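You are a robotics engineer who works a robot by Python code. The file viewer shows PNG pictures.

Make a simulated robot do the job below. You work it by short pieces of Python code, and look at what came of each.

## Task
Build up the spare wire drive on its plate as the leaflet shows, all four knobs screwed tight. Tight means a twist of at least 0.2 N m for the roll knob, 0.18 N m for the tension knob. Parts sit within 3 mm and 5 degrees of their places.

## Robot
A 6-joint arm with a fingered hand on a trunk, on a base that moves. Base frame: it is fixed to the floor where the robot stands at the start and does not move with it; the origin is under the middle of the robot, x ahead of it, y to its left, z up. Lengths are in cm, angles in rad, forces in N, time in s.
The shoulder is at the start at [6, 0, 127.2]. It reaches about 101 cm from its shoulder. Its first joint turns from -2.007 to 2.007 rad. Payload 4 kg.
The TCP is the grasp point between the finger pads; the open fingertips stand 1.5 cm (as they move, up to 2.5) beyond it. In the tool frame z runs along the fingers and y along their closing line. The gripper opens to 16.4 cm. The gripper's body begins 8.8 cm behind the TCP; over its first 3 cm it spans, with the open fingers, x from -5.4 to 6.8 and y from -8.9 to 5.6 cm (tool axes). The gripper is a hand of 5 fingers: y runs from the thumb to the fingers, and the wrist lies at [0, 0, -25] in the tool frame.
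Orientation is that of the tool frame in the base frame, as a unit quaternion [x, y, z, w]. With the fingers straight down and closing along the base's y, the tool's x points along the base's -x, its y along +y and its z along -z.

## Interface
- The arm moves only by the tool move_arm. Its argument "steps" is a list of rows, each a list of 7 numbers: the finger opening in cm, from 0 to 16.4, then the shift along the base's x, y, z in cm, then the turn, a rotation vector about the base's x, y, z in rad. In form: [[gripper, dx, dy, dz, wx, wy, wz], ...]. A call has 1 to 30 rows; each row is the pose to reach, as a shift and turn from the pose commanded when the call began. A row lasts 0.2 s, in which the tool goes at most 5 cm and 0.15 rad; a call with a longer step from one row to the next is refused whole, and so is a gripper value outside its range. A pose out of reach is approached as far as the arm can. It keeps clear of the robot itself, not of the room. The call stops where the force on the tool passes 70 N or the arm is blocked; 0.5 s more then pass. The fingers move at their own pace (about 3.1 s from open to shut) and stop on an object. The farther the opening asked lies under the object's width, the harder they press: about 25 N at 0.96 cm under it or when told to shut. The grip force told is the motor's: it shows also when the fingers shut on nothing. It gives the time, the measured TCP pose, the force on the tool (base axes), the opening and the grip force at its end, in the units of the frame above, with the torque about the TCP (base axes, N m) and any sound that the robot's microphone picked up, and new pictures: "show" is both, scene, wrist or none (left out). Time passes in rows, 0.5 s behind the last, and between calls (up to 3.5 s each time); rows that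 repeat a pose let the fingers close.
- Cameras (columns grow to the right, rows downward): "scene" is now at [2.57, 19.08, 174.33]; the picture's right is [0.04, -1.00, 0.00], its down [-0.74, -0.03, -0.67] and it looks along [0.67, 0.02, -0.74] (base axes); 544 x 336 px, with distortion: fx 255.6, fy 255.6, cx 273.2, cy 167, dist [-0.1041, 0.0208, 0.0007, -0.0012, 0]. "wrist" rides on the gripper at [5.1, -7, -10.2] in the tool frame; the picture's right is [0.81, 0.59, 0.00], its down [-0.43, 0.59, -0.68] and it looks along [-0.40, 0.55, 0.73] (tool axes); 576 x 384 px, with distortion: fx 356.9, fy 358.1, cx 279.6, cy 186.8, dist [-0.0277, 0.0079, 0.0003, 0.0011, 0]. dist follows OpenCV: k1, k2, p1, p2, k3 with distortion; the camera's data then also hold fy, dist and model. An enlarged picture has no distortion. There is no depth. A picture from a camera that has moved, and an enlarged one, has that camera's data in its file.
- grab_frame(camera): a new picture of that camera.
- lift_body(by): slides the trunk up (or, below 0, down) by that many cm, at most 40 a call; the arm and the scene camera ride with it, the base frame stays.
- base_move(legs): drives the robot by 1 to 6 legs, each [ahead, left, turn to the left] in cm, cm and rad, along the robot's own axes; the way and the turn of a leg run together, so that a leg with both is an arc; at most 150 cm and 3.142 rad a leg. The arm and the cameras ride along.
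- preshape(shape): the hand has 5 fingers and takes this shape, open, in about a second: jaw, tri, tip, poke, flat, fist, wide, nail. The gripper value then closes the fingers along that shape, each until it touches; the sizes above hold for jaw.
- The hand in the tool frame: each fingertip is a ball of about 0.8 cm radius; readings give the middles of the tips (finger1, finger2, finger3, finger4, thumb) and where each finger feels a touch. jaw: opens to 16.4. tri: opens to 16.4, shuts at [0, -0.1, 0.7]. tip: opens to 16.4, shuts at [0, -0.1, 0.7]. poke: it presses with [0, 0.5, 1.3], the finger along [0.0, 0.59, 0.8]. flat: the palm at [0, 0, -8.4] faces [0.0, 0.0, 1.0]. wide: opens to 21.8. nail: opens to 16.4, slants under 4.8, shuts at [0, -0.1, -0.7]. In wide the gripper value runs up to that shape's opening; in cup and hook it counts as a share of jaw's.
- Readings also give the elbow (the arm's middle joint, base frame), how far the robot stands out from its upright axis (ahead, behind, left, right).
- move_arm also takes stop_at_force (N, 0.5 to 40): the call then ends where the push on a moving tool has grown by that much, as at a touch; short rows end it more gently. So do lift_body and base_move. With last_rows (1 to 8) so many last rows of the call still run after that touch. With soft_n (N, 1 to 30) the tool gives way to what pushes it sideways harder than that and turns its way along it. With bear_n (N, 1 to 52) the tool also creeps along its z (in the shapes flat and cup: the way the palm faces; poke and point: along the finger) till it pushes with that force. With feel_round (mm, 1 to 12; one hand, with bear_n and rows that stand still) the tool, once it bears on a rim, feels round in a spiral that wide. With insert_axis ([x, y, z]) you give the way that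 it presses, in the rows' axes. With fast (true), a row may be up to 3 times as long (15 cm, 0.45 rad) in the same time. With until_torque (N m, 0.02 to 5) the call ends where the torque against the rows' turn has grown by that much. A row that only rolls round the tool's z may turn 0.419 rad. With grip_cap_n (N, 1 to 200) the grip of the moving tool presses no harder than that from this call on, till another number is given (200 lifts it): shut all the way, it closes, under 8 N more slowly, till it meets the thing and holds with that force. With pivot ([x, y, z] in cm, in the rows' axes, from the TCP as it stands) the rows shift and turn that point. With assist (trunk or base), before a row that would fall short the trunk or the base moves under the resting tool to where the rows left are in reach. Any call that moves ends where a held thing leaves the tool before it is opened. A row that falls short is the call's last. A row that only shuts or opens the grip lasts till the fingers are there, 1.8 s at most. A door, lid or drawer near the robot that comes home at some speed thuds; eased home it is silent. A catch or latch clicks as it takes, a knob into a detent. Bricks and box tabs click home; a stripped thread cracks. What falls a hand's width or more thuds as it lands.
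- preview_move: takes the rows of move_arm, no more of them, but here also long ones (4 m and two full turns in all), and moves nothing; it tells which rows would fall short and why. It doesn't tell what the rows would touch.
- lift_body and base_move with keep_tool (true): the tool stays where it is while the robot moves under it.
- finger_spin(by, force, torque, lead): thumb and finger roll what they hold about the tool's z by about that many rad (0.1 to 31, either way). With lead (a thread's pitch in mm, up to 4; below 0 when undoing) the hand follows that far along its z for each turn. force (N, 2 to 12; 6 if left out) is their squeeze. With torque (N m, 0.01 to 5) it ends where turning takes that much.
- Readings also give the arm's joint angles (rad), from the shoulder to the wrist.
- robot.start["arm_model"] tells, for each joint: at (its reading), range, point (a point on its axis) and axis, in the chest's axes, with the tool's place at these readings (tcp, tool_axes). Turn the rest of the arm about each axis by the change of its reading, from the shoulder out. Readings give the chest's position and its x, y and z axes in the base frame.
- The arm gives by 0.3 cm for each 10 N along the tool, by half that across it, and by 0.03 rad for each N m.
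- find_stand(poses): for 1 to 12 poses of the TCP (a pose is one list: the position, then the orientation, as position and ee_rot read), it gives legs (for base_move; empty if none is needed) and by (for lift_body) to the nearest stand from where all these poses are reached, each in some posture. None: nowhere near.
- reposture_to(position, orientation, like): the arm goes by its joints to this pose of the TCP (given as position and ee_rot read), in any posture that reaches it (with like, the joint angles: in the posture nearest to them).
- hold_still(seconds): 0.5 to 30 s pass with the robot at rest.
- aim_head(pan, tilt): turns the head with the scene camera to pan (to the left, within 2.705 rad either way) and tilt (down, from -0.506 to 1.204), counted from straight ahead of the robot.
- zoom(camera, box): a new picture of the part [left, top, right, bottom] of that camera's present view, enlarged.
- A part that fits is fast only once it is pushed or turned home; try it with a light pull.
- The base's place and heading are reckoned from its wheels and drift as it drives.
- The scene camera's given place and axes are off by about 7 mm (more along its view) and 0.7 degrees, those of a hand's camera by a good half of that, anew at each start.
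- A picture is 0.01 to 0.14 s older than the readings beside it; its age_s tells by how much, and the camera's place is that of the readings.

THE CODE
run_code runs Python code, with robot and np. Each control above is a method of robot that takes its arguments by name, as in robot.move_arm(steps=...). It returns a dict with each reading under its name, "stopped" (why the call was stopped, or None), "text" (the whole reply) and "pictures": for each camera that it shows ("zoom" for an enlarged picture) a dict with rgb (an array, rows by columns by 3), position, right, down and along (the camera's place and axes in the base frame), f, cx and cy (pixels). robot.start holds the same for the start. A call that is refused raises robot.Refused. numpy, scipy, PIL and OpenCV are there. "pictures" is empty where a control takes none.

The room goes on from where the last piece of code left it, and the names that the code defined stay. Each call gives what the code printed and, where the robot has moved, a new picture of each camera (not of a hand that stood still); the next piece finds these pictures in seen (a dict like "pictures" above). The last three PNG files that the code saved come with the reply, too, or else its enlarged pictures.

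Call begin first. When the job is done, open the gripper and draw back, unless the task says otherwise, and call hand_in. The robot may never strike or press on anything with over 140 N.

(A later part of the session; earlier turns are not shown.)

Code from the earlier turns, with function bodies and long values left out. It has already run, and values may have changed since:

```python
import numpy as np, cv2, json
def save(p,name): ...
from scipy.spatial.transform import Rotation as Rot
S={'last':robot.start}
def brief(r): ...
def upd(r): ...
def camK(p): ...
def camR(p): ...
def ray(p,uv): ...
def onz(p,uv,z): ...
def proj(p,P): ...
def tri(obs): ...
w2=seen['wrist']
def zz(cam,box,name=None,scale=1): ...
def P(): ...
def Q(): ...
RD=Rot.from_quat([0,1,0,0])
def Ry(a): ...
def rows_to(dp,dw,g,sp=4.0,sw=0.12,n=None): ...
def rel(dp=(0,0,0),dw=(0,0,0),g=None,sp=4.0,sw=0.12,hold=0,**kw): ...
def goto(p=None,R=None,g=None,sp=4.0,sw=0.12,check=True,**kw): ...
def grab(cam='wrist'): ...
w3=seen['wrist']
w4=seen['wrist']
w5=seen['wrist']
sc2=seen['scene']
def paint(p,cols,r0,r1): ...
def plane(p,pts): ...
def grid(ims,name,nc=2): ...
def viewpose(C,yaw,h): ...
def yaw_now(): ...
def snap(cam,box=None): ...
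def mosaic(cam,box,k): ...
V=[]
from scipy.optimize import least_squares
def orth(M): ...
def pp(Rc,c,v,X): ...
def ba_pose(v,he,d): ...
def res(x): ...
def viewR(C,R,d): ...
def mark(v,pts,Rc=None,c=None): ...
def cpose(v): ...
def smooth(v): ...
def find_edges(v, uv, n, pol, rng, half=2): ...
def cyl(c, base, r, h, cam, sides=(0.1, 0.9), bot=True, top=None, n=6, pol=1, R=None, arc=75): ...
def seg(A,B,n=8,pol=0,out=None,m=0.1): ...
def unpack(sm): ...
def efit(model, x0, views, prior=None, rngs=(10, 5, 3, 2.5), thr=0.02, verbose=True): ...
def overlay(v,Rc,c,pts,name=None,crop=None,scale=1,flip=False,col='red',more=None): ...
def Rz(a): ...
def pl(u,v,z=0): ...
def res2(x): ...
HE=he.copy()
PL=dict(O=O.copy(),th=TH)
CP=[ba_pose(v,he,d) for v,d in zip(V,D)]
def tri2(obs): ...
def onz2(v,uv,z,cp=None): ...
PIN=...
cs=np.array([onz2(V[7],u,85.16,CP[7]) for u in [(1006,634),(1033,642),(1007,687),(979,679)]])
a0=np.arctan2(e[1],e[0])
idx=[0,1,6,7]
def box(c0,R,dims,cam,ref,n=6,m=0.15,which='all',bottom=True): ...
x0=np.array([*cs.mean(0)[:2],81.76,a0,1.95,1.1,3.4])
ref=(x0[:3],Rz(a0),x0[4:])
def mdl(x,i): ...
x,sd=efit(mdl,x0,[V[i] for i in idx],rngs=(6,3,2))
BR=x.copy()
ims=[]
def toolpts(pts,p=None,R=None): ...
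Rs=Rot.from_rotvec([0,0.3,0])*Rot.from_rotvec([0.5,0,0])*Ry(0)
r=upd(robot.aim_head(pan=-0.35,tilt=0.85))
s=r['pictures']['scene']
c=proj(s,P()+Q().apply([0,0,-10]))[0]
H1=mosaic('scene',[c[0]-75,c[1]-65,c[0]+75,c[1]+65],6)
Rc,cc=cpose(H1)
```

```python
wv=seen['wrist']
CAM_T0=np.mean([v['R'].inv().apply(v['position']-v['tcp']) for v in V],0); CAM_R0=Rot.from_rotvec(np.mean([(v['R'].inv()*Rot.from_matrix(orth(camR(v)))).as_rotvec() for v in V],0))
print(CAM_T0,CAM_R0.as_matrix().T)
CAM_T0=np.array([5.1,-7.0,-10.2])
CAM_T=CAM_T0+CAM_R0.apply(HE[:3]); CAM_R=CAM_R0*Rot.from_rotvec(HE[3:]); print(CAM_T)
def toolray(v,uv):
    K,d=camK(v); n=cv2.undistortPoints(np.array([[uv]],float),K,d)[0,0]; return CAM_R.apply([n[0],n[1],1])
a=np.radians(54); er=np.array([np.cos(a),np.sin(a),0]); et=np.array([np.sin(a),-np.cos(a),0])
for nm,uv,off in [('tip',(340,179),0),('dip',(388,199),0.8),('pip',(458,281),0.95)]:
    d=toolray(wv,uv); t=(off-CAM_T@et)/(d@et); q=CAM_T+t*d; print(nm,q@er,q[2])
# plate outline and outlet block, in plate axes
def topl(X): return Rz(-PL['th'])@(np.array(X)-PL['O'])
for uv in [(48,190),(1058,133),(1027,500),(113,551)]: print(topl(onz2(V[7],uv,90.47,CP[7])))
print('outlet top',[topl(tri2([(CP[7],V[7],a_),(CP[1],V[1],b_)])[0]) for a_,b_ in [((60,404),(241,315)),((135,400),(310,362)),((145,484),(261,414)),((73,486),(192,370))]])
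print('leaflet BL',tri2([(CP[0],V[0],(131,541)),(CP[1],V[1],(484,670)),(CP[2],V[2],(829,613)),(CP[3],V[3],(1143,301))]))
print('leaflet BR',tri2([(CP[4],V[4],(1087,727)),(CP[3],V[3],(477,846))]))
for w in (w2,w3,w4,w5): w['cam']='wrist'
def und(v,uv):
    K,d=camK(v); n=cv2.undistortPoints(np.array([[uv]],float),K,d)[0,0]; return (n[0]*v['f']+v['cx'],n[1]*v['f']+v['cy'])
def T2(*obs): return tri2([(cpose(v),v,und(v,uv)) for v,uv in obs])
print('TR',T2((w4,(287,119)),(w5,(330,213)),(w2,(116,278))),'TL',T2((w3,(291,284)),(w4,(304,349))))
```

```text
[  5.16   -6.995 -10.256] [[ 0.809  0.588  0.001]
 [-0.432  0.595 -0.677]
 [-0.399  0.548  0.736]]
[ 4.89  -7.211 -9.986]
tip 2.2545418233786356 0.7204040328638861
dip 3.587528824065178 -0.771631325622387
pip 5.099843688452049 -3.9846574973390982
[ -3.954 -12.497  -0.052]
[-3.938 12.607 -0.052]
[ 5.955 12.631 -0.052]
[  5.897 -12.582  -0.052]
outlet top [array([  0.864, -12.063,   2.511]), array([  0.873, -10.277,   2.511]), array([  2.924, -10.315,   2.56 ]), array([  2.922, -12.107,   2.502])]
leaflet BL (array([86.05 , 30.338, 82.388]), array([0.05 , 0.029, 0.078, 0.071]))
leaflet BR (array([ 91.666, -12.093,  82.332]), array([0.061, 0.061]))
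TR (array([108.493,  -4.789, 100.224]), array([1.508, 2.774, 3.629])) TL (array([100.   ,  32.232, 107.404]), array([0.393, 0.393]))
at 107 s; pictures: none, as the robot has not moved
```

```python
ZT=81.77
LK=np.array([5.1,3.55,2.15]); FB=np.array([4.4,-9.0])
from functools import lru_cache
@lru_cache(None)
def fik(r,z):
    def J(q):
        a=np.array([q[0],q[0]-q[1],q[0]-1.55*q[1]]); return FB+np.vstack([[0,0],np.cumsum(np.stack([LK*np.sin(a),LK*np.cos(a)],1),0)])
    q=least_squares(lambda q:J(q)[-1]-[r,z],[0.3,0.6],bounds=([-2,0],[2,2.5])).x; return J(q)
AZ=dict(f1=-18,f2=54,f3=126,f4=198,th=270)
def hand_spheres(g,shape='tip',dz=0):
    out=[]
    for k,az in AZ.items():
        if shape!='jaw' and k in('f1','f4'): Jp=fik(11.75,-0.95)
        else: Jp=fik(round(g/2+0.8,2),-0.8 if shape=='nail' else 0.7)
        a=np.radians(az)
        for i,rad in enumerate([(1.1,1.1),(1.1,0.92),(0.92,0.8)]):
            for s in np.linspace(0,1,6):
                q=Jp[i]*(1-s)+Jp[i+1]*s; out.append((q[0]*np.cos(a),q[0]*np.sin(a),q[1],rad[0]*(1-s)+rad[1]*s,k))
        out.append((4.0*np.cos(a),4.0*np.sin(a),-10.8,1.8,'palm'))
    a=np.radians(-54)
    for rr,z,rad in [(9.4,-11,2.1),(7.5,-12.5,1.6),(5.5,-13,1.6)]: out.append((rr*np.cos(a),rr*np.sin(a),z,rad,'cam'))
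    for z in(-12,-14,-16,-18,-20,-22): out.append((0,0,z,3.9,'wrist'))
    out.append((0,0,-25,5.3,'wristj'))
    return np.array([o[:4] for o in out]),[o[4] for o in out]
def sd_box(X,c,R,hs):
    q=np.abs((X-c)@R)-hs; return np.linalg.norm(np.maximum(q,0),axis=1)+np.minimum(q.max(1),0)
def sd_cyl(X,base,r,h):
    q=np.stack([np.linalg.norm((X-base)[:,:2],axis=1)-r,np.abs(X[:,2]-base[2]-h/2)-h/2],1); return np.linalg.norm(np.maximum(q,0),axis=1)+np.minimum(q.max(1),0)
LEAF=dict(BL=np.array([86.05,30.34,82.2]),th=0.131)
def leafR(): return Rz(LEAF['th'])@Rot.from_rotvec([0,np.radians(30),0]).as_matrix()
ONP={}   # parts on the plate: name -> ('cyl',u,v,z0,r,h) or ('box',u,v,z0,a,b,h)
LOOSE={} # name -> (x,y,r,h)
def obstacles(X):
    Rp=Rz(PL['th']); o={'table':X[:,2]-ZT,'wall':(116.0-0.065*(X[:,1]-23))-X[:,0]}
    o['plate']=sd_box(X,pl(1,0,-0.5),Rp,[5,12.6,0.5]); o['legs']=sd_box(X,pl(1,0,-4.5),Rp,[4.8,12.2,4.3]); o['outlet']=sd_box(X,pl(1.9,-11.15,1.3),Rp,[1.03,0.95,1.3]); o['tube']=sd_box(X,pl(1.9,-11.7,1.4),Rp,[.35,2.7,.35])
    o['pinion']=np.minimum(sd_cyl(X,pl(-2,0,0),1.35,0.8),sd_cyl(X,pl(-2,0,0),0.5,1.15))
    for k,(r,h) in dict(shL=(.5,2),shR=(.5,2),pL=(.4,1.28),pR=(.4,1.28),sL=(.4,1.78),sR=(.4,1.78),c1=(.2,.85),c2=(.2,.85),b1=(.2,.85),b2=(.2,.85)).items():
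        o[k]=sd_cyl(X,pl(*PIN[k]),r,h)
        if k[:2]=='sh': o[k]=np.minimum(o[k],sd_cyl(X,pl(*PIN[k]),.3,2.82))
    Rl=leafR(); o['leaflet']=sd_box(X,LEAF['BL']+Rl@[0.2,-21.4,14.85],Rl,[0.3,21.4,14.9])
    o['leafbase']=sd_box(X,LEAF['BL']+Rz(LEAF['th'])@[9.5,-21.4,-0.2],Rz(LEAF['th']),[9.5,21.4,0.3])
    for k,q in ONP.items(): o[k]=sd_cyl(X,pl(*q[1:4]),q[4],q[5]) if q[0]=='cyl' else sd_box(X,pl(q[1],q[2],q[3]+q[6]/2),Rp,np.array(q[4:7])/2)
    for k,q in LOOSE.items(): o[k]=sd_cyl(X,np.array([q[0],q[1],ZT]),q[2],q[3])
    return o
def clear(p,R,g,shape='tip',skip=(),up=0,n=3):
    Hs,lab=hand_spheres(g,shape); best={}
    for dz in np.linspace(0,up,1+int(up*2)):
        Xw=np.array(p)+[0,0,dz]+R.apply(Hs[:,:3])
        for k,d in obstacles(Xw).items():
            if k in skip: continue
            d=d-Hs[:,3]; i=d.argmin()
            if k not in best or d[i]<best[k][0]: best[k]=(round(float(d[i]),2),k,lab[i])
    return sorted(best.values())[:n]
sc2['cam']='scene'
for k,uv,r_,h_ in [('redL',(211.8,164.5),1,3.4),('rollL',(204.5,152),1.8,1.2),('blkL',(229.5,145),1.1,1.5),('armL',(235,162),3.5,2),('rollR',(356,147),1.8,1.2),('redR',(359,132),1,3.4),('blkR',(353,193),1.1,1.5)]:
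    q=onz(sc2,uv,ZT+h_/2); LOOSE[k]=(q[0],q[1],r_,h_)
print(LOOSE)
for yaw in [-0.289-np.pi/2,-0.289+np.pi/2,-0.289,-0.289-np.pi]:
    print(round(yaw,2),clear([BR[0],BR[1],ZT+2.7+0.7],Ry(yaw),4.0,up=12,skip=('table',)))
for yaw in [PL['th']-np.pi/2,PL['th']+np.pi/2,PL['th'],PL['th']-np.pi]:
    print(round(yaw,2),clear(pl(1.93,0,2.7+0.7),Ry(yaw),3.0,up=3))
```

```text
{'redL': (np.float64(94.89510781068543), np.float64(47.90397535799384), 1, 3.4), 'rollL': (np.float64(103.25069168982412), np.float64(51.7948385258872), 1.8, 1.2), 'blkL': (np.float64(106.10149263740536), np.float64(40.247656827541206), 1.1, 1.5), 'armL': (np.float64(95.72466867820833), np.float64(37.80783590947276), 3.5, 2), 'rollR': (np.float64(99.01539947852527), np.float64(-18.614263958972426), 1.8, 1.2), 'redR': (np.float64(107.27347665601528), np.float64(-22.38343476260224), 1, 3.4), 'blkR': (np.float64(75.00300856192055), np.float64(-10.083869618808851), 1.1, 1.5)}
-1.86 [(0.17, 'plate', 'f4'), (0.37, 'legs', 'f4'), (2.33, 'pL', 'f4')]
1.28 [(1.94, 'plate', 'f2'), (2.27, 'legs', 'f2'), (2.72, 'leaflet', 'cam')]
-0.29 [(-1.14, 'leaflet', 'f4'), (1.85, 'plate', 'f1'), (2.27, 'legs', 'f1')]
-3.43 [(1.62, 'armL', 'f1'), (2.49, 'plate', 'f3'), (2.69, 'legs', 'f3')]
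-1.48 [(1.12, 'pinion', 'th'), (1.58, 'shL', 'th'), (1.58, 'shR', 'th')]
1.66 [(0.1, 'shL', 'f3'), (0.1, 'shR', 'f2'), (1.41, 'pinion', 'f3')]
0.09 [(-0.35, 'shL', 'f2'), (0.82, 'shR', 'th'), (1.81, 'c1', 'f2')]
-3.05 [(-0.35, 'shR', 'f3'), (0.82, 'shL', 'th'), (1.81, 'c1', 'f3')]
at 107 s; pictures: none, as the robot has not moved
```

```python
def toolpose(v):
    Rc,c=cpose(v); Rt=Rot.from_matrix(Rc)*CAM_R.inv(); return c-Rt.apply(CAM_T),Rt
def here():
    v=snap('wrist'); p,Rt=toolpose(v); dR=(Q()*Rt.inv()).as_rotvec()
    return 0.7*p+0.3*P(), Rot.from_rotvec(dR/2)*Rt
def settle(p,R,tol=0.06,n=2,**kw):
    for i in range(n):
        q,Rt=here(); dp=np.array(p)-q; dw=(R*Rt.inv()).as_rotvec()
        if np.linalg.norm(dp)<tol and np.linalg.norm(dw)<0.004: break
        rel(dp,dw,hold=1,**kw)
    q,Rt=here(); print('at',q,'err',q-p,(Rt*R.inv()).as_rotvec()); return q,Rt
def turn_to(yaw,p=None,cur=None):
    # yaw by a chosen way (not the shortest), hand down
    j=S['last']['joint angles']; cur=-np.pi/2-j[0]-j[6]+S['last']['robot x, y, heading'][2] if cur is None else cur
    p0=P(); p=p0 if p is None else np.array(p); n=int(np.ceil(abs(yaw-cur)/2.5))
    for i in range(1,max(n,1)+1): r=goto(p0+(p-p0)*i/max(n,1),Ry(cur+(yaw-cur)*i/max(n,1)))
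    return r
r=goto([70,22,110],Ry(0),g=4.0)
yb=BR[3]+np.pi/2
r=turn_to(yb,[BR[0]-3,BR[1]+2,104]); brief(r)
r=goto([BR[0],BR[1],98],Ry(yb),sp=2)
r=goto([BR[0],BR[1],89],Ry(yb),stop_at_force=5); brief(r)
v=mosaic('wrist',[200,60,392,188],3); Rc,c=cpose(v)
overlay(v,Rc,c,box(BR[:3],Rz(BR[3]),BR[4:],c,(BR[:3],Rz(BR[3]),BR[4:])),'a.png',scale=1.5);
```

```text
{'stopped': None, 'time_s': 111.6, 'position': [79.73, 38.56, 104.11], 'ee_rot': [-0.601, 0.799, -0.001, -0.005], 'force': [0.2, -1.2, -0.1], 'wrist_torque': [-0.02, 0.0, -0.03], 'width': 3.93, 'gripper_force': 0.1, 'joint angles': [-0.469, 0.775, 0.0, 1.415, -0.002, 0.958, -2.391]}
{'stopped': None, 'time_s': 118.3, 'position': [82.78, 36.67, 88.93], 'ee_rot': [-0.596, 0.803, 0.0, -0.002], 'force': [0.8, -0.5, -0.7], 'wrist_torque': [-0.01, -0.01, 0.01], 'width': 3.93, 'gripper_force': 0.1, 'joint angles': [-0.424, 1.093, 0.0, 1.264, -0.002, 0.785, -2.424]}
at 118 s; pictures: scene, wrist, a.png
```

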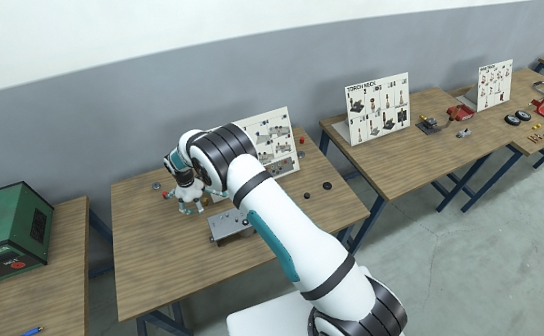

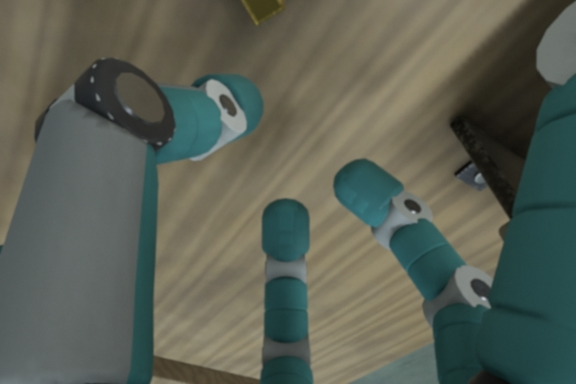

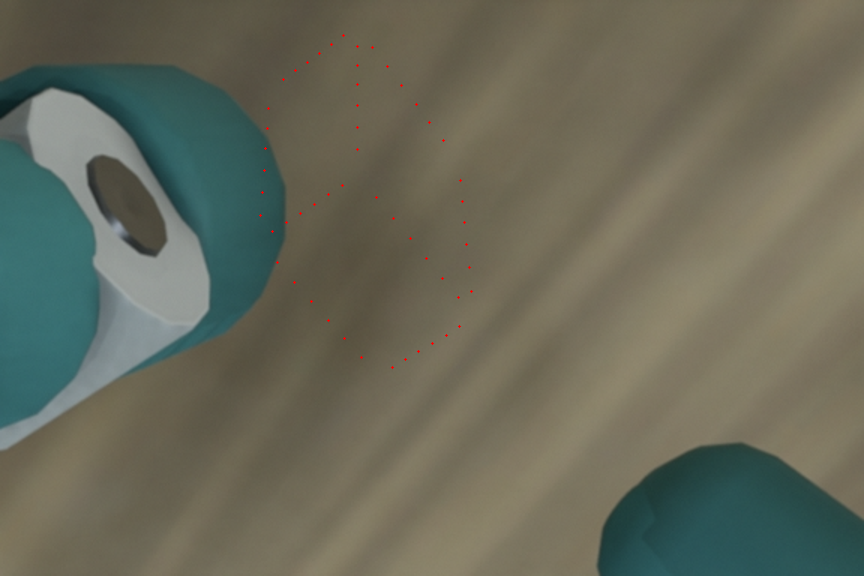

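```python
wv=snap('wrist'); print(onz2(wv,und(wv,(258,24)),ZT+3.4), onz2(wv,und(wv,(258,24)),ZT+1.2), onz2(wv,und(wv,(452,122)),ZT))
zz('wrist',[200,0,320,80],'a.png',1.2)
zz('scene',[150,165,250,235],'b.png',2)
print(S['last']['text'])
```

```text
[86.156 34.079 85.17 ] [85.823 34.715 82.97 ] [73.867 32.789 81.77 ]
time_s: 118.3
position: [82.78, 36.67, 88.93]
ee_rot: [-0.596, 0.803, 0.0, -0.002]
force: [0.8, -0.5, -0.7]
wrist_torque: [-0.01, -0.01, 0.01]
width: 3.93
gripper_force: 0.1
shape: tip
fingertips: [[11.15, -3.59, -0.9], [1.61, 2.29, 0.61], [-1.57, 2.32, 0.76], [-11.33, -3.62, -1.1], [-0.02, -2.74, 0.67]]
joint angles: [-0.424, 1.093, 0.0, 1.264, -0.002, 0.785, -2.424]
elbow: [54.0, 23.65, 140.13]
joints allow a turn about the tool's z of: [5.411, -0.524]
trunk travel left (down, up): [-80.0, 19.0]
robot x, y, heading: [17.86, 10.4, -0.004]
stands out: [72.9, 33.0, 37.9, 30.8]
chest position: [17.95, 10.43, 127.14]
chest axes: [[1.0, -0.0026, -0.0021], [0.0026, 1.0, -0.0019], [0.0021, 0.0019, 1.0]]
head pan, tilt: [-0.349, 0.848]
at 118 s; pictures: a.png, b.png
```

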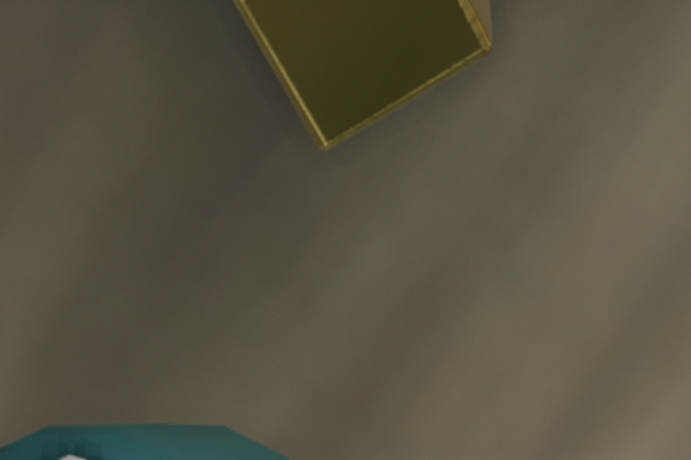

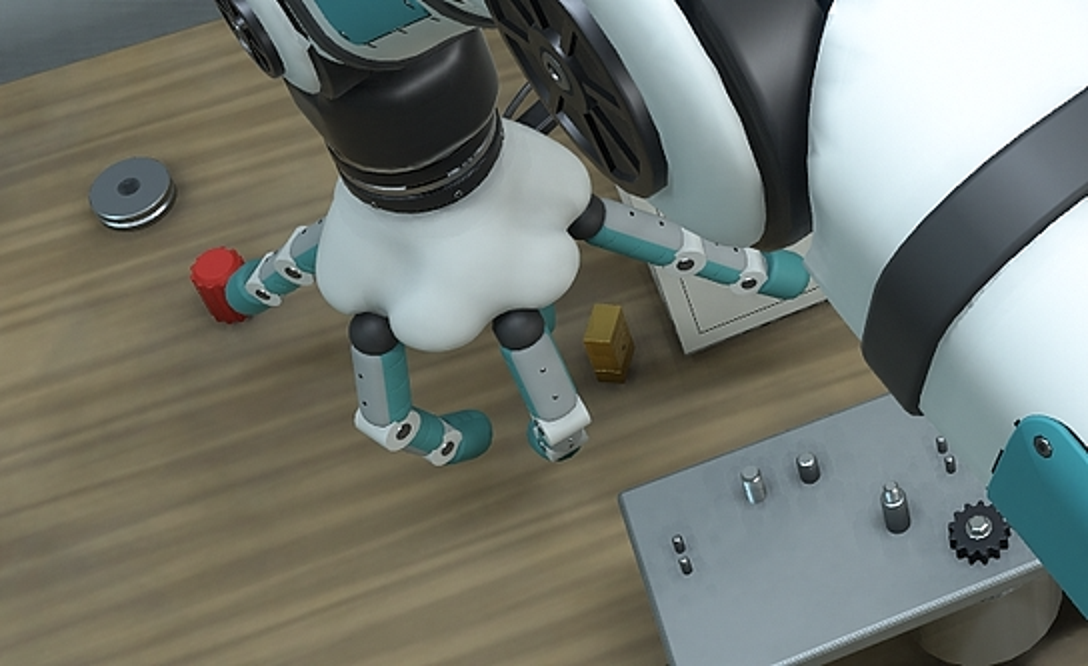

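```python
r=goto([81,39,97],sp=2)
r=goto([78,38,97],Ry(0.4),g=10)
ca=np.array([86.95,33.2,ZT+1.7]); W=[]
p,R=viewR(ca,Ry(-0.5),14); print(p,clear(p,R,10)); r=goto(p+[0,0,4],R)
v=snap('wrist'); u=pp(*cpose(v),v,ca)[0]; W.append(mosaic('wrist',[u[0]-72,u[1]-48,u[0]+72,u[1]+48],4))
p,R=viewR(ca,Ry(-2.0),14); print(p,clear(p,R,10)); r=goto(p+[0,0,2],R)
v=snap('wrist'); u=pp(*cpose(v),v,ca)[0]; W.append(mosaic('wrist',[u[0]-72,u[1]-48,u[0]+72,u[1]+48],4))
x0=np.array([86.95,33.2,ZT,BR[3]]); DB=np.array([2.02,1.22,3.38]); ref=(x0[:3],Rz(x0[3]),DB)
def mdl(x,i):
    Rc,c=cpose(W[i]); return Rc,c,box(x[:3],Rz(x[3]),DB,c,ref)
x,sd=efit(mdl,x0,W,rngs=(14,8,4,2)); print(x,sd)
grid([overlay(W[i],*mdl(x,i)) for i in range(2)],'a.png')
```

```text
[78.324 29.118 93.714] [(1.69, 'plate', 'th'), (1.9, 'legs', 'th'), (2.55, 'pL', 'th')]
[82.268 41.516 93.714] [(3.42, 'plate', 'f4'), (3.62, 'legs', 'f4'), (3.76, 'b2', 'f4')]
edges used [31, 26] of [54, 54] rms 0.4388571998110364
[86.662 33.28  81.916 -0.427] [0.005 0.004 0.008 0.006]
at 127 s; pictures: scene, wrist, a.png
```

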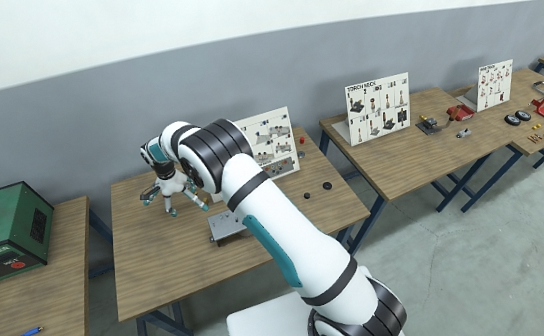

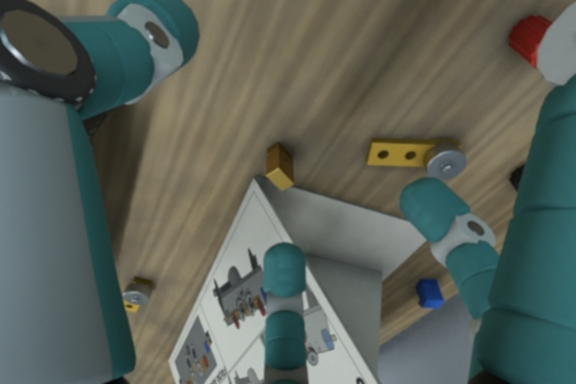

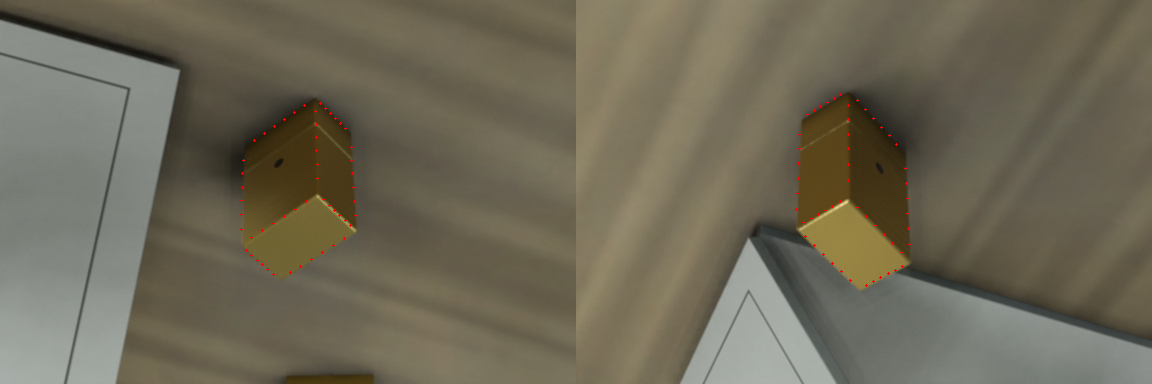

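```python
BR=np.r_[x[:2],ZT,x[3],DB]
WB=[mosaic('wrist',[382,262,478,326],6)]; WA=[mosaic('wrist',[345,112,489,208],4)]
grid([WB[0]['rgb'],WA[0]['rgb']],'a.png')
LEAF2=mosaic('wrist',[230,160,460,384],3); save(LEAF2,'b.png')
for sh in('tip','jaw'):
  for yaw in [BR[3]-np.pi/2,BR[3]+np.pi/2,BR[3],BR[3]-np.pi]:
    print(sh,round(yaw,2),clear([BR[0],BR[1],ZT+2.7+0.7],Ry(yaw),3.6,sh,up=12,skip=('table',)))
```

```text
tip -2.0 [(-1.14, 'leaflet', 'f3'), (1.41, 'leafbase', 'f3'), (2.47, 'plate', 'f4')]
tip 1.14 [(-1.23, 'leaflet', 'th'), (1.74, 'armL', 'f4'), (1.81, 'leafbase', 'th')]
tip -0.43 [(-1.32, 'leaflet', 'f4'), (0.08, 'plate', 'f1'), (0.52, 'legs', 'f1')]
tip -3.57 [(-0.67, 'leaflet', 'f2'), (1.38, 'leafbase', 'f2'), (2.96, 'armL', 'f1')]
jaw -2.0 [(-1.14, 'leaflet', 'f3'), (1.41, 'leafbase', 'f3'), (2.6, 'armL', 'f2')]
jaw 1.14 [(-1.23, 'leaflet', 'th'), (1.39, 'leafbase', 'f1'), (2.76, 'armL', 'f4')]
jaw -0.43 [(-1.38, 'leaflet', 'f4'), (1.49, 'leafbase', 'th'), (2.43, 'armL', 'f3')]
jaw -3.57 [(-0.67, 'leaflet', 'f2'), (1.38, 'leafbase', 'f2'), (3.25, 'armL', 'f1')]
at 127 s; pictures: a.png, b.png
```

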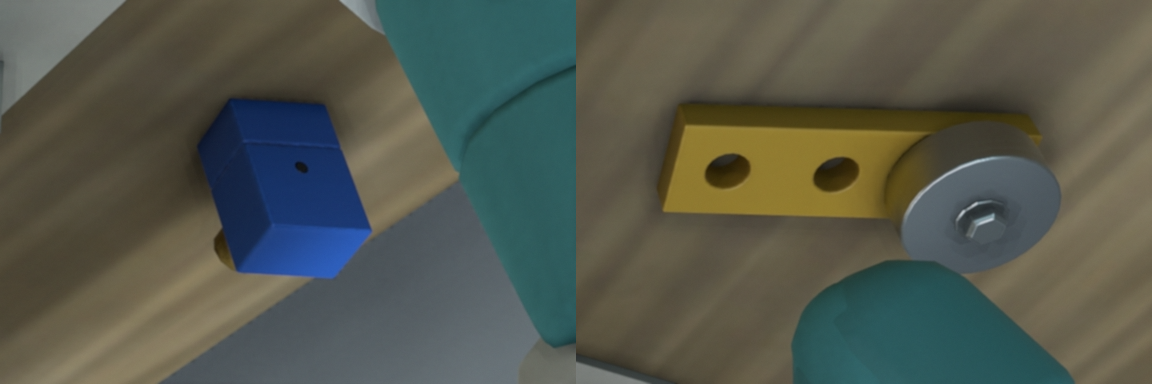

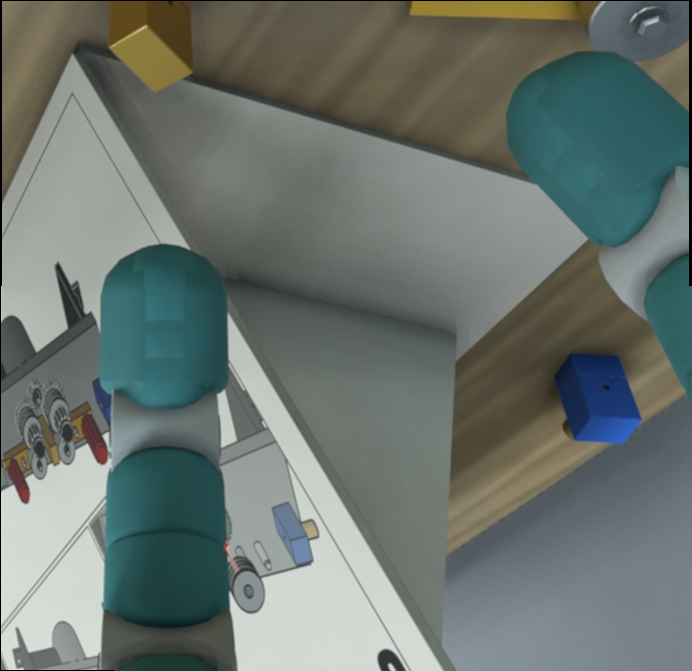

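```python
v=LEAF2; print('corner',onz2(v,(74,52),82.39),onz2(v,(80,45),ZT),'base far',onz2(v,(587,240),82.2),'support',onz2(v,(455,334),82.2),onz2(v,(232,280),82.2))
print('blue',onz2(WB[0],(303,251),ZT+2.6),onz2(WB[0],(278,102),ZT))
def clear2(p,R,g,shape='tip',skip=(),back=8,n=3,dirn=None):
    out={}
    for s_ in np.linspace(0,back,1+int(back)):
        for c in clear(np.array(p)+(R.apply([0,0,-1]) if dirn is None else np.array(dirn))*s_,R,g,shape,skip,n=8):
            if c[1] not in out or c[0]<out[c[1]][0]: out[c[1]]=c
    return sorted(out.values())[:n]
G=np.array([BR[0],BR[1],ZT+2.5])
for sh in('tip','jaw'):
  for yaw in [BR[3]-np.pi/2,BR[3]+np.pi/2,BR[3],BR[3]-np.pi]:
    for t in (0.15,0.3,0.45):
        best=[]
        for az in np.radians(np.arange(60,215,15)):
            R=Rot.from_rotvec(t*np.array([-np.sin(az),np.cos(az),0]))*Ry(yaw); p=G-R.apply([0,0,0.7])
            best.append((clear2(p,R,3.2,sh,back=4,n=2),round(np.degrees(az))))
        print(sh,round(yaw,2),t,max(best))
```

```text
corner [85.859 30.159 82.39 ] [86.108 29.989 81.77 ] base far [105.535  30.891  82.2  ] support [105.308  24.146  82.2  ] [95.907 22.876 82.2  ]
blue [112.385  24.217  84.37 ] [111.732  25.282  81.77 ]
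tip -2.0 0.15 ([(-1.02, 'leaflet', 'f3'), (1.34, 'table', 'th')], 150)
tip -2.0 0.3 ([(-0.72, 'leaflet', 'f3'), (0.57, 'table', 'f1')], 120)
tip -2.0 0.45 ([(-0.3, 'leaflet', 'f3'), (0.09, 'table', 'f1')], 135)
tip 1.14 0.15 ([(-0.17, 'leaflet', 'th'), (0.49, 'armL', 'f4')], 90)
tip 1.14 0.3 ([(0.32, 'leaflet', 'th'), (0.76, 'armL', 'f4')], 120)
tip 1.14 0.45 ([(0.65, 'leaflet', 'th'), (0.69, 'table', 'f3')], 135)
tip -0.43 0.15 ([(-1.17, 'leaflet', 'f4'), (0.16, 'plate', 'f1')], 165)
tip -0.43 0.3 ([(-1.18, 'leaflet', 'f4'), (1.09, 'table', 'f3')], 60)
tip -0.43 0.45 ([(0.09, 'leaflet', 'f4'), (0.8, 'table', 'f3')], 60)
tip -3.57 0.15 ([(-0.48, 'leaflet', 'f2'), (1.49, 'table', 'th')], 120)
tip -3.57 0.3 ([(-0.23, 'leaflet', 'f2'), (0.06, 'table', 'f4')], 120)
tip -3.57 0.45 ([(-0.18, 'table', 'f4'), (-0.04, 'leaflet', 'f2')], 90)
jaw -2.0 0.15 ([(-1.02, 'leaflet', 'f3'), (1.34, 'table', 'th')], 150)
jaw -2.0 0.3 ([(-0.72, 'leaflet', 'f3'), (1.12, 'table', 'th')], 120)
jaw -2.0 0.45 ([(-0.3, 'leaflet', 'f3'), (0.72, 'table', 'th')], 135)
jaw 1.14 0.15 ([(-0.17, 'leaflet', 'th'), (1.39, 'table', 'f3')], 90)
jaw 1.14 0.3 ([(0.3, 'leaflet', 'f1'), (1.08, 'table', 'f3')], 90)
jaw 1.14 0.45 ([(0.51, 'leaflet', 'f1'), (0.69, 'table', 'f3')], 105)
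jaw -0.43 0.15 ([(-1.19, 'leaflet', 'f4'), (1.29, 'leafbase', 'th')], 165)
jaw -0.43 0.3 ([(-0.76, 'leaflet', 'f4'), (1.03, 'table', 'f2')], 120)
jaw -0.43 0.45 ([(0.06, 'leaflet', 'f4'), (0.8, 'table', 'f3')], 60)
jaw -3.57 0.15 ([(-0.48, 'leaflet', 'f2'), (1.4, 'table', 'f4')], 105)
jaw -3.57 0.3 ([(-0.23, 'leaflet', 'f2'), (1.02, 'table', 'f4')], 120)
jaw -3.57 0.45 ([(0.03, 'leaflet', 'f2'), (0.82, 'table', 'f4')], 105)
at 127 s; pictures: none, as the robot has not moved
```

```python
LEAF['BL']=np.array([85.95,30.2,82.2])
LOOSE.pop('armL'); 
for k,uv in [('armL1',(727,171)),('armL2',(836,175))]:
    q=onz2(WA[0],(uv[0]-576,uv[1]),ZT+0.7); LOOSE[k]=(q[0],q[1],1.5,0.7); print(q)
q=onz2(WA[0],(980-576,214),ZT+1.9); LOOSE['armL3']=(q[0],q[1],1.6,2.3); print(q)
G=np.array([BR[0],BR[1],ZT+2.55]); best=[]
for dy in(0,0.1,0.2):
  for t in (0.3,0.38):
    b=[]
    for az in np.radians(np.arange(90,150,10)):
        R=Rot.from_rotvec(t*np.array([-np.sin(az),np.cos(az),0]))*Ry(BR[3]+np.pi/2+dy); p=G-R.apply([0,0,0.7])
        b.append((clear2(p,R,3.2,'tip',back=4,n=3),round(np.degrees(az))))
    print(dy,t,max(b))
```

```text
[93.923 37.575 82.47 ]
[95.962 38.594 82.47 ]
[98.247 39.806 83.67 ]
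0 0.3 ([(0.74, 'leaflet', 'th'), (0.85, 'table', 'f4'), (1.61, 'armL2', 'f4')], 90)
0 0.38 ([(0.87, 'table', 'f3'), (0.9, 'leaflet', 'th'), (1.96, 'armL2', 'f4')], 110)
0.1 0.3 ([(1.04, 'leaflet', 'th'), (1.07, 'table', 'f3'), (2.35, 'leafbase', 'th')], 110)
0.1 0.38 ([(0.89, 'table', 'f3'), (1.33, 'leaflet', 'th'), (2.46, 'leafbase', 'th')], 110)
0.2 0.3 ([(1.05, 'table', 'f3'), (1.44, 'leaflet', 'th'), (2.44, 'leafbase', 'f2')], 120)
0.2 0.38 ([(0.88, 'table', 'f3'), (1.63, 'leaflet', 'th'), (2.42, 'leafbase', 'f2')], 120)
at 127 s; pictures: none, as the robot has not moved
```

```python
az=np.radians(110); Rg=Rot.from_rotvec(0.28*np.array([-np.sin(az),np.cos(az),0]))*Ry(BR[3]+np.pi/2+0.1); pg=G-Rg.apply([0,0,0.7])
r=goto([78,40,100],g=3.4)
r=turn_to(1.2,[79,41,100])
r=goto(pg-Rg.apply([0,0,10]),Rg); brief(r)
r=goto(pg-Rg.apply([0,0,3]),Rg,stop_at_force=3); brief(r)
v=mosaic('wrist',[200,80,392,208],3); Rc,c=cpose(v)
overlay(v,Rc,c,box(BR[:3],Rz(BR[3]),BR[4:],c,(BR[:3],Rz(BR[3]),BR[4:])),'a.png',scale=1.5);
```

```text
{'stopped': None, 'time_s': 135.5, 'position': [85.8, 36.0, 94.57], 'ee_rot': [-0.574, 0.807, -0.132, -0.035], 'force': [0.0, 0.4, 0.0], 'wrist_torque': [0.05, 0.0, -0.01], 'width': 3.33, 'gripper_force': 0.1, 'joint angles': [-0.496, 1.08, 0.0, 1.143, -0.33, 0.979, -2.122]}
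{'stopped': None, 'time_s': 138.6, 'position': [86.31, 33.83, 87.93], 'ee_rot': [-0.578, 0.804, -0.135, -0.039], 'force': [-0.2, 0.2, 1.0], 'wrist_torque': [-0.03, -0.01, -0.01], 'width': 3.33, 'gripper_force': 0.1, 'joint angles': [-0.468, 1.208, 0.0, 1.093, -0.36, 0.908, -2.121]}
at 139 s; pictures: scene, wrist, a.png
```

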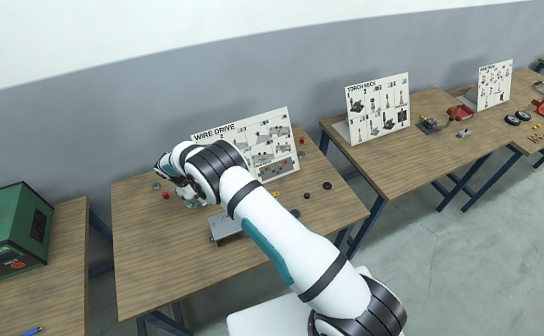

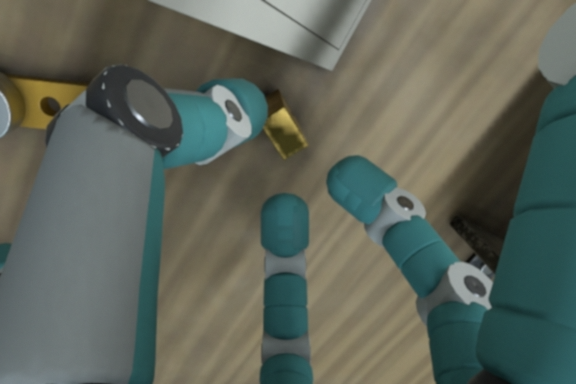

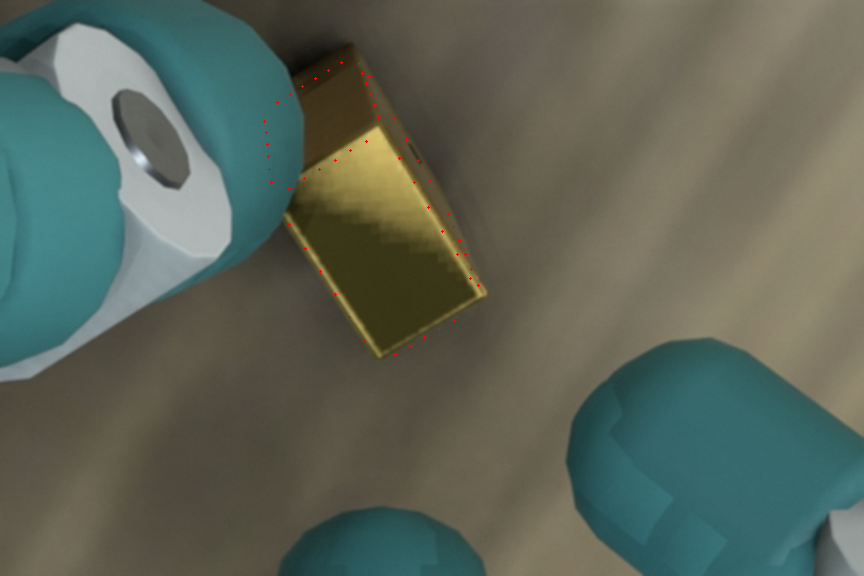

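```python
pg2=pg+[0.07,-0.07,0]
r=goto(pg2,Rg,stop_at_force=3,sp=1); q,Rt=settle(pg2,Rg,n=1,stop_at_force=3)
r=rel(g=1.0,hold=3,grip_cap_n=8); print(r['text'])
q0,R0=here()
r=rel([0,0.2,1.0],sp=0.5,hold=1); brief(r)
zz('wrist',[200,100,392,228],'a.png',1.5);
```

```text
at [86.571 33.315 84.939] err [-0.094 -0.076 -0.053] [ 0.003  0.    -0.005]
time_s: 142.7
position: [86.54, 33.32, 84.87]
ee_rot: [-0.575, 0.806, -0.133, -0.037]
force: [-0.6, 0.0, -0.1]
mean force: [-0.01, 0.14, 0.08]
wrist_torque: [0.02, 0.03, -0.06]
width: 1.79
gripper_force: 5.8
shape: tip
fingertips: [[9.82, -3.23, 0.11], [1.03, 1.41, 0.64], [-1.15, 1.48, 0.73], [-9.99, -3.31, 0.01], [0.02, -1.59, 0.55]]
touch: [-, [0.51, 1.06, 0.52], [-0.82, 0.96, 0.83], -, [-0.14, -0.92, 0.5]]
joint angles: [-0.456, 1.267, 0.0, 1.054, -0.361, 0.88, -2.117]
elbow: [55.2, 25.53, 134.06]
joints allow a turn about the tool's z of: [5.061, -0.873]
trunk travel left (down, up): [-80.0, 19.0]
robot x, y, heading: [17.86, 10.4, -0.004]
stands out: [76.5, 33.0, 36.0, 30.8]
chest position: [18.02, 10.45, 127.24]
chest axes: [[1.0, -0.0026, -0.0021], [0.0026, 1.0, -0.002], [0.0022, 0.002, 1.0]]
head pan, tilt: [-0.349, 0.848]
{'stopped': None, 'time_s': 144.0, 'position': [86.65, 33.58, 85.81], 'ee_rot': [-0.575, 0.806, -0.133, -0.037], 'force': [-0.6, -0.6, -0.8], 'wrist_torque': [-0.01, -0.01, 0.01], 'width': 1.79, 'gripper_force': 8.2, 'joint angles': [-0.459, 1.253, 0.0, 1.058, -0.358, 0.892, -2.119]}
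at 144 s; pictures: scene, wrist, a.png
```

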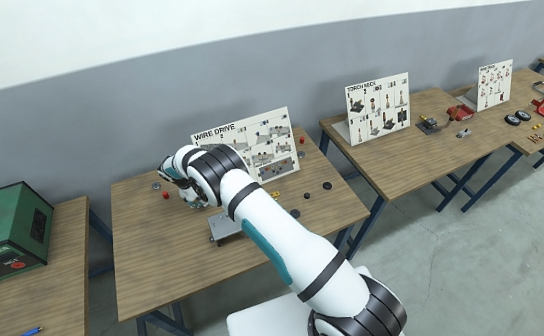

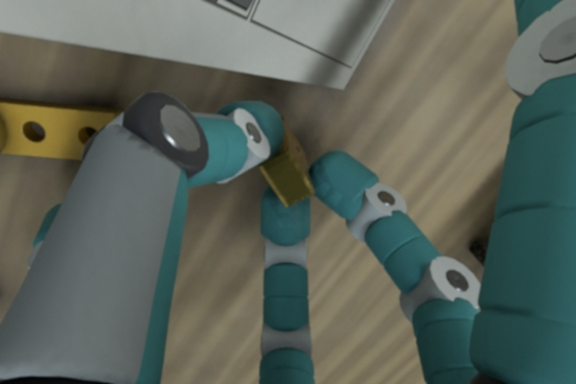

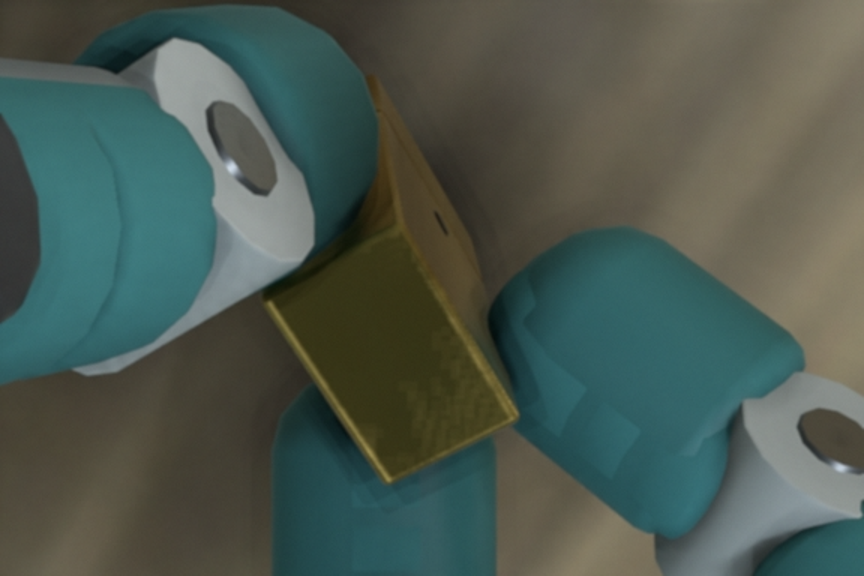

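```python
r=rel([-2,2,4],sp=1.5); r=goto([77,50,88],sp=2); brief(r)
def occl(Xt,tips=None,margin=0.18):
    # Xt in tool frame; True where a finger hides it from the hand camera
    tips=np.array(S['last']['fingertips']) if tips is None else np.array(tips); sp=[]
    for t in tips:
        a=np.arctan2(t[1],t[0]); Jp=fik(round(float(np.hypot(t[0],t[1])),1),round(float(t[2]),1))
        for i,rad in enumerate([(1.15,1.15),(1.15,0.95),(0.95,0.85)]):
            for s in np.linspace(0,1,6):
                q=Jp[i]*(1-s)+Jp[i+1]*s; sp.append((q[0]*np.cos(a),q[0]*np.sin(a),q[1],rad[0]*(1-s)+rad[1]*s+margin))
    sp=np.array(sp); d=Xt-CAM_T; L=np.linalg.norm(d,axis=1); d=d/L[:,None]; w=sp[:,:3]-CAM_T; t=d@w.T; dist=np.sqrt(np.maximum((w**2).sum(1)[None]-t**2,0))
    return ((dist<sp[:,3])&(t<L[:,None]+0.1)).any(1)
RDm=RD.as_matrix()
def fit_held(v,shape_fn,T0,R0,sp=0.3,sr=0.08,rngs=(24,12,6,3,2),name='a.png',scale=1.5,spz=None,srz=None):
    # part pose (origin T0, rotation matrix R0) in the tool frame; shape_fn(T,R,cam,ref)->samples
    Rc=CAM_R.as_matrix(); c=CAM_T; ref=(np.array(T0),R0); tips=v['last']['fingertips']
    vis=~occl(np.array([s[0] for s in shape_fn(T0,R0,c,ref)]),tips)
    def pose(x): return T0+x[:3],Rot.from_rotvec(x[3:]).as_matrix()@R0
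    def mdl(x,i): return Rc,c,[s for s,k in zip(shape_fn(*pose(x),c,ref),vis) if k]
    sg=np.array([sp,sp,spz or sp,sr,sr,srz or sr])
    x,sd=efit(mdl,np.zeros(6),[v],prior=lambda x:x/sg,rngs=rngs); print('held dx',x,'sd',sd)
    if name: overlay(v,*mdl(x,0),name,scale=scale)
    return pose(x)
def brass_fn(T,R,c,ref): return box(T,R,DB,c,(ref[0],ref[1],DB),n=10,m=0.1)
T0=R0.inv().apply(BR[:3]-q0); Rh0=R0.inv().as_matrix()@Rz(BR[3])
v=mosaic('wrist',[216,115,360,211],4)
Th,Rh=fit_held(v,brass_fn,T0,Rh0)
q,Rt=toolpose(v); print(q+Rt.apply(Th), Rot.from_matrix(Rt.as_matrix()@Rh).as_rotvec(), Rt.as_matrix()@Rh[:,2])
```

```text
{'stopped': None, 'time_s': 147.6, 'position': [76.83, 49.95, 87.98], 'ee_rot': [-0.575, 0.806, -0.134, -0.038], 'force': [1.0, 0.3, -0.8], 'wrist_torque': [-0.03, -0.04, -0.01], 'width': 1.85, 'gripper_force': 7.8, 'joint angles': [-0.738, 1.241, 0.0, 1.021, -0.305, 1.005, -1.892]}
edges used [12] of [39] rms 0.5761732521768745
held dx [ 0.273 -0.072 -0.549 -0.079  0.019 -0.012] sd [0.078 0.17  0.046 0.045 0.022 0.014]
[76.875 49.748 85.338] [-0.011  0.08  -0.435] [ 0.079 -0.007  0.997]
at 148 s; pictures: scene, wrist, a.png
```

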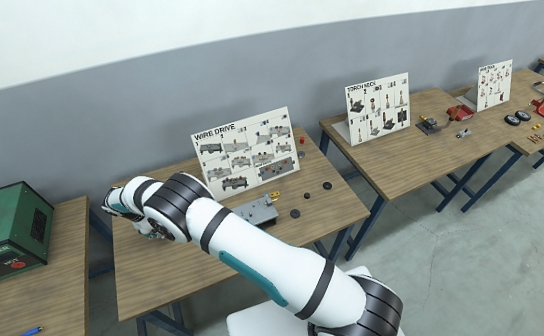

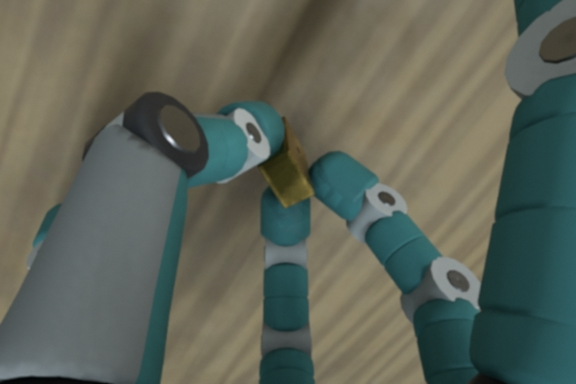

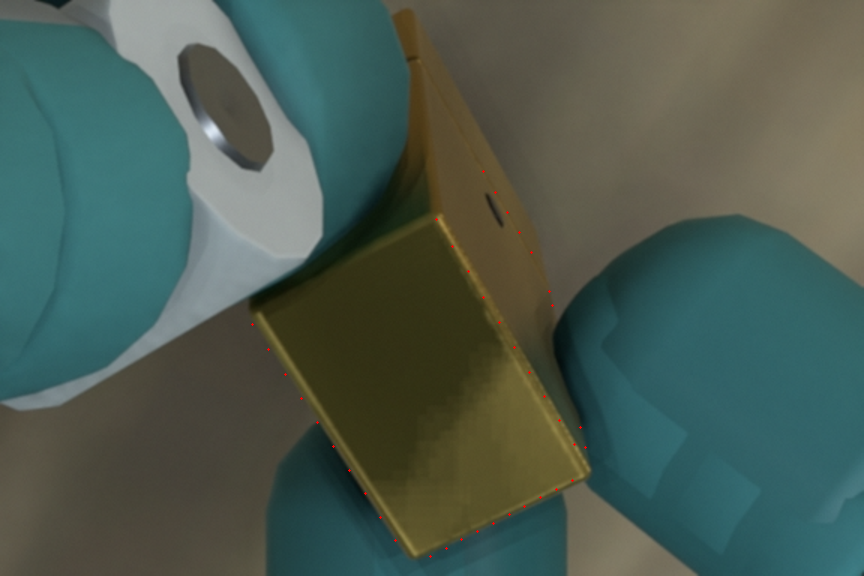

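```python
def click_held(v,pairs,T0,R0,scale=1.0,sp=0.3,sr=0.1,spx=1.5,spz=None):
    Rc=CAM_R.as_matrix(); Xo=np.array([p[0] for p in pairs],float); U=(np.array([p[1] for p in pairs],float)+0.5)/scale-0.5
    def pose(x): return T0+x[:3],Rot.from_rotvec(x[3:]).as_matrix()@R0
    def rf(x):
        T,R=pose(x); return np.r_[(pp(Rc,CAM_T,v,T+Xo@R.T)-U).ravel()/spx,x[:3]/[sp,sp,spz or sp],x[3:]/sr]
    s=least_squares(rf,np.zeros(6)); print('dx',s.x,'sd',np.sqrt(np.diag(np.linalg.inv(s.jac.T@s.jac))),'res',s.fun[:-6]*spx); return pose(s.x)
print(Rh0)
a,b,h=0.99,0.59,3.38
pairs=[((a,-b,h),(439,215)),((-a,-b,h),(590,476)),((-a,b,h),(415,560)),((a,b,h),(250,308)),((a,-b,0),(411,8)),((0,-b-.02,1.4),(494,210))]
Th,Rh=click_held(v,pairs,T0,Rh0,1.5)
print(q+Rt.apply(Th), Rot.from_matrix(Rt.as_matrix()@Rh).as_rotvec(), Rt.as_matrix()@Rh[:,2])
```

```text
[[ 0.074 -0.974  0.213]
 [-0.979 -0.112 -0.172]
 [ 0.191 -0.196 -0.962]]
dx [ 0.425 -0.297 -0.44   0.014  0.075  0.037] sd [0.023 0.033 0.05  0.005 0.005 0.007] res [-1.536 -0.061 -0.202  1.803  0.38  -0.383  1.843 -0.5   -0.024  1.12
 -0.522 -1.964]
[77.045 49.512 85.305] [-0.071 -0.017 -0.473] [0.    0.072 0.997]
at 148 s; pictures: none, as the robot has not moved
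```

```python
r=rel([0,0,-1.8],[0.06,0,0],sp=1)
r=rel([0,0,-2.2],sp=0.12,stop_at_force=2); print(r['text'])
q1,R1=here(); print(q1,q0)
r=rel(g=3.6,hold=3); brief(r)
r=rel(Q().apply([0,0,-4]),sp=1.5)
r=goto([77,49.6,89.5],Ry(1.1),sp=1.5,hold=1)
W=[mosaic('wrist',[216,60,360,156],4)]; save(W[0],'a.png')
```

```text
STOPPED stopped in row 13: the force on the tool changed by as much as was asked; the commanded pose now lies on the row's line, as far along as the tool got
time_s: 151.3
position: [76.69, 49.81, 84.84]
ee_rot: [-0.576, 0.81, -0.11, -0.017]
force: [0.7, -0.2, 0.3]
wrist_torque: [-0.02, 0.02, -0.01]
width: 2.0
gripper_force: 7.9
shape: tip
fingertips: [[9.03, -2.96, 0.51], [1.16, 1.24, 0.56], [-0.93, 1.46, 0.6], [-8.84, -2.89, 0.5], [0.02, -1.59, 0.55]]
touch: [-, [0.52, 1.11, 0.6], [-0.82, 1.02, 0.68], -, [-0.18, -0.99, 0.47]]
joint angles: [-0.724, 1.264, 0.0, 1.058, -0.278, 0.895, -1.902]
elbow: [49.98, 33.07, 134.25]
joints allow a turn about the tool's z of: [4.887, -1.047]
trunk travel left (down, up): [-80.0, 19.0]
robot x, y, heading: [17.86, 10.4, -0.004]
stands out: [66.0, 33.0, 50.9, 30.8]
chest position: [17.9, 10.63, 127.14]
chest axes: [[1.0, -0.0026, -0.0018], [0.0026, 1.0, -0.0027], [0.0018, 0.0027, 1.0]]
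head pan, tilt: [-0.349, 0.848]
stopped in row 13: the force on the tool changed by as much as was asked; the commanded pose now lies on the row's line, as far along as the tool got
[76.712 49.883 84.911] [86.57  33.314 84.959]
{'stopped': None, 'time_s': 153.2, 'position': [76.7, 49.82, 84.86], 'ee_rot': [-0.576, 0.81, -0.11, -0.017], 'force': [0.1, -0.1, -0.2], 'wrist_torque': [-0.01, -0.02, 0.01], 'width': 3.75, 'gripper_force': 0.0, 'joint angles': [-0.724, 1.262, 0.0, 1.058, -0.279, 0.895, -1.902]}
at 155 s; pictures: scene, wrist, a.png
```

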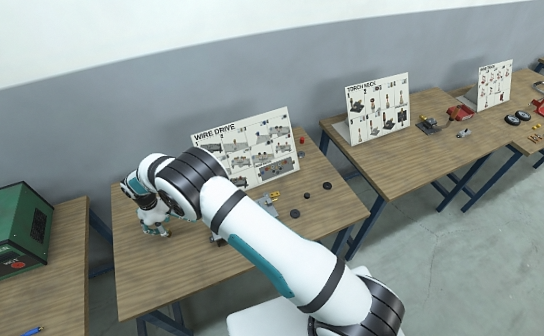

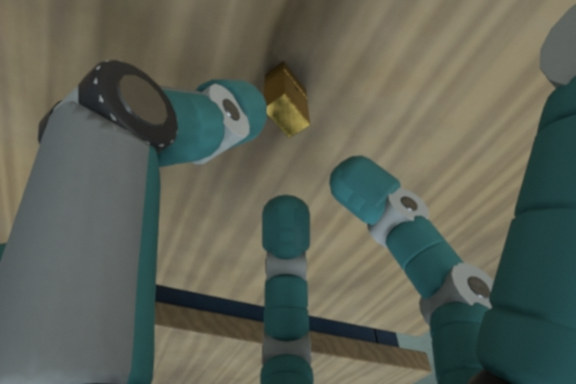

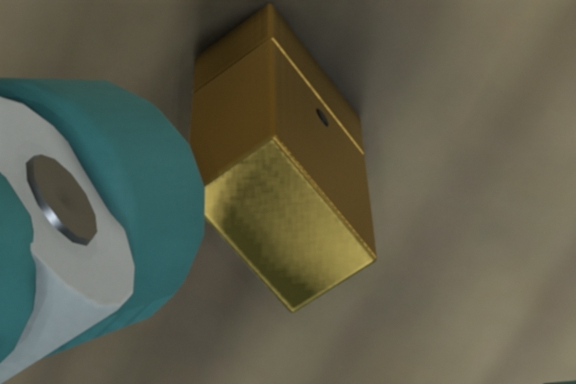

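```python
def click_world(obs,x0,fn,prior=None,spx=1.0):
    # obs: list of (view,[(key,uv)...]); fn(x,key)->3D
    def rf(x):
        out=[((pp(*cpose(v),v,np.array([fn(x,k) for k,_ in prs]))-np.array([u for _,u in prs],float))/spx).ravel() for v,prs in obs]
        return np.concatenate(out+([prior(x)] if prior else []))
    s=least_squares(rf,np.array(x0,float)); print('fit',s.x,'res',np.round(s.fun,1)); return s.x
fn=lambda x,k: x[:3]+Rz(x[3])@(np.array(k)*x[4:7]*[.5,.5,1])
x=click_world([(W[0],[((1,-1,1),(275,138)),((-1,-1,1),(377,261)),((-1,1,1),(293,311)),((1,-1,0),(270,4)),((-1,-1,0),(358,118)),((1,1,0),(196,55))])],[77,49.5,ZT,-0.47,2,1.2,3.4],fn,prior=lambda x:np.array([(x[2]-ZT-0.05)/0.02]))
r=goto([77,49.6,90],Ry(0.0),g=5,hold=1)
W.append(mosaic('wrist',[216,50,360,146],4))
ref=(x[:3],Rz(x[3]),DB)
def mdl(x,i):
    Rc,c=cpose(W[i]); return Rc,c,box(x[:3],Rz(x[3]),x[4:7],c,ref,n=10)
x2,sd=efit(mdl,x,W,rngs=(10,5,3),thr=0.012); print(x2,sd)
grid([overlay(W[i],*mdl(x2,i)) for i in range(2)],'a.png')
```

```text
fit [76.947 49.603 81.82  -0.453  1.989  1.188  3.513] res [-1.3 -1.  -1.8  0.2 -0.2  1.   0.9 -1.1  0.9 -0.2  1.9  1.3  0. ]
edges used [47, 46] of [90, 90] rms 0.5729686793620407
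[76.899 49.689 81.681 -0.444  1.999  1.223  3.506] [0.002 0.003 0.013 0.003 0.004 0.005 0.013]
at 158 s; pictures: scene, wrist, a.png
```

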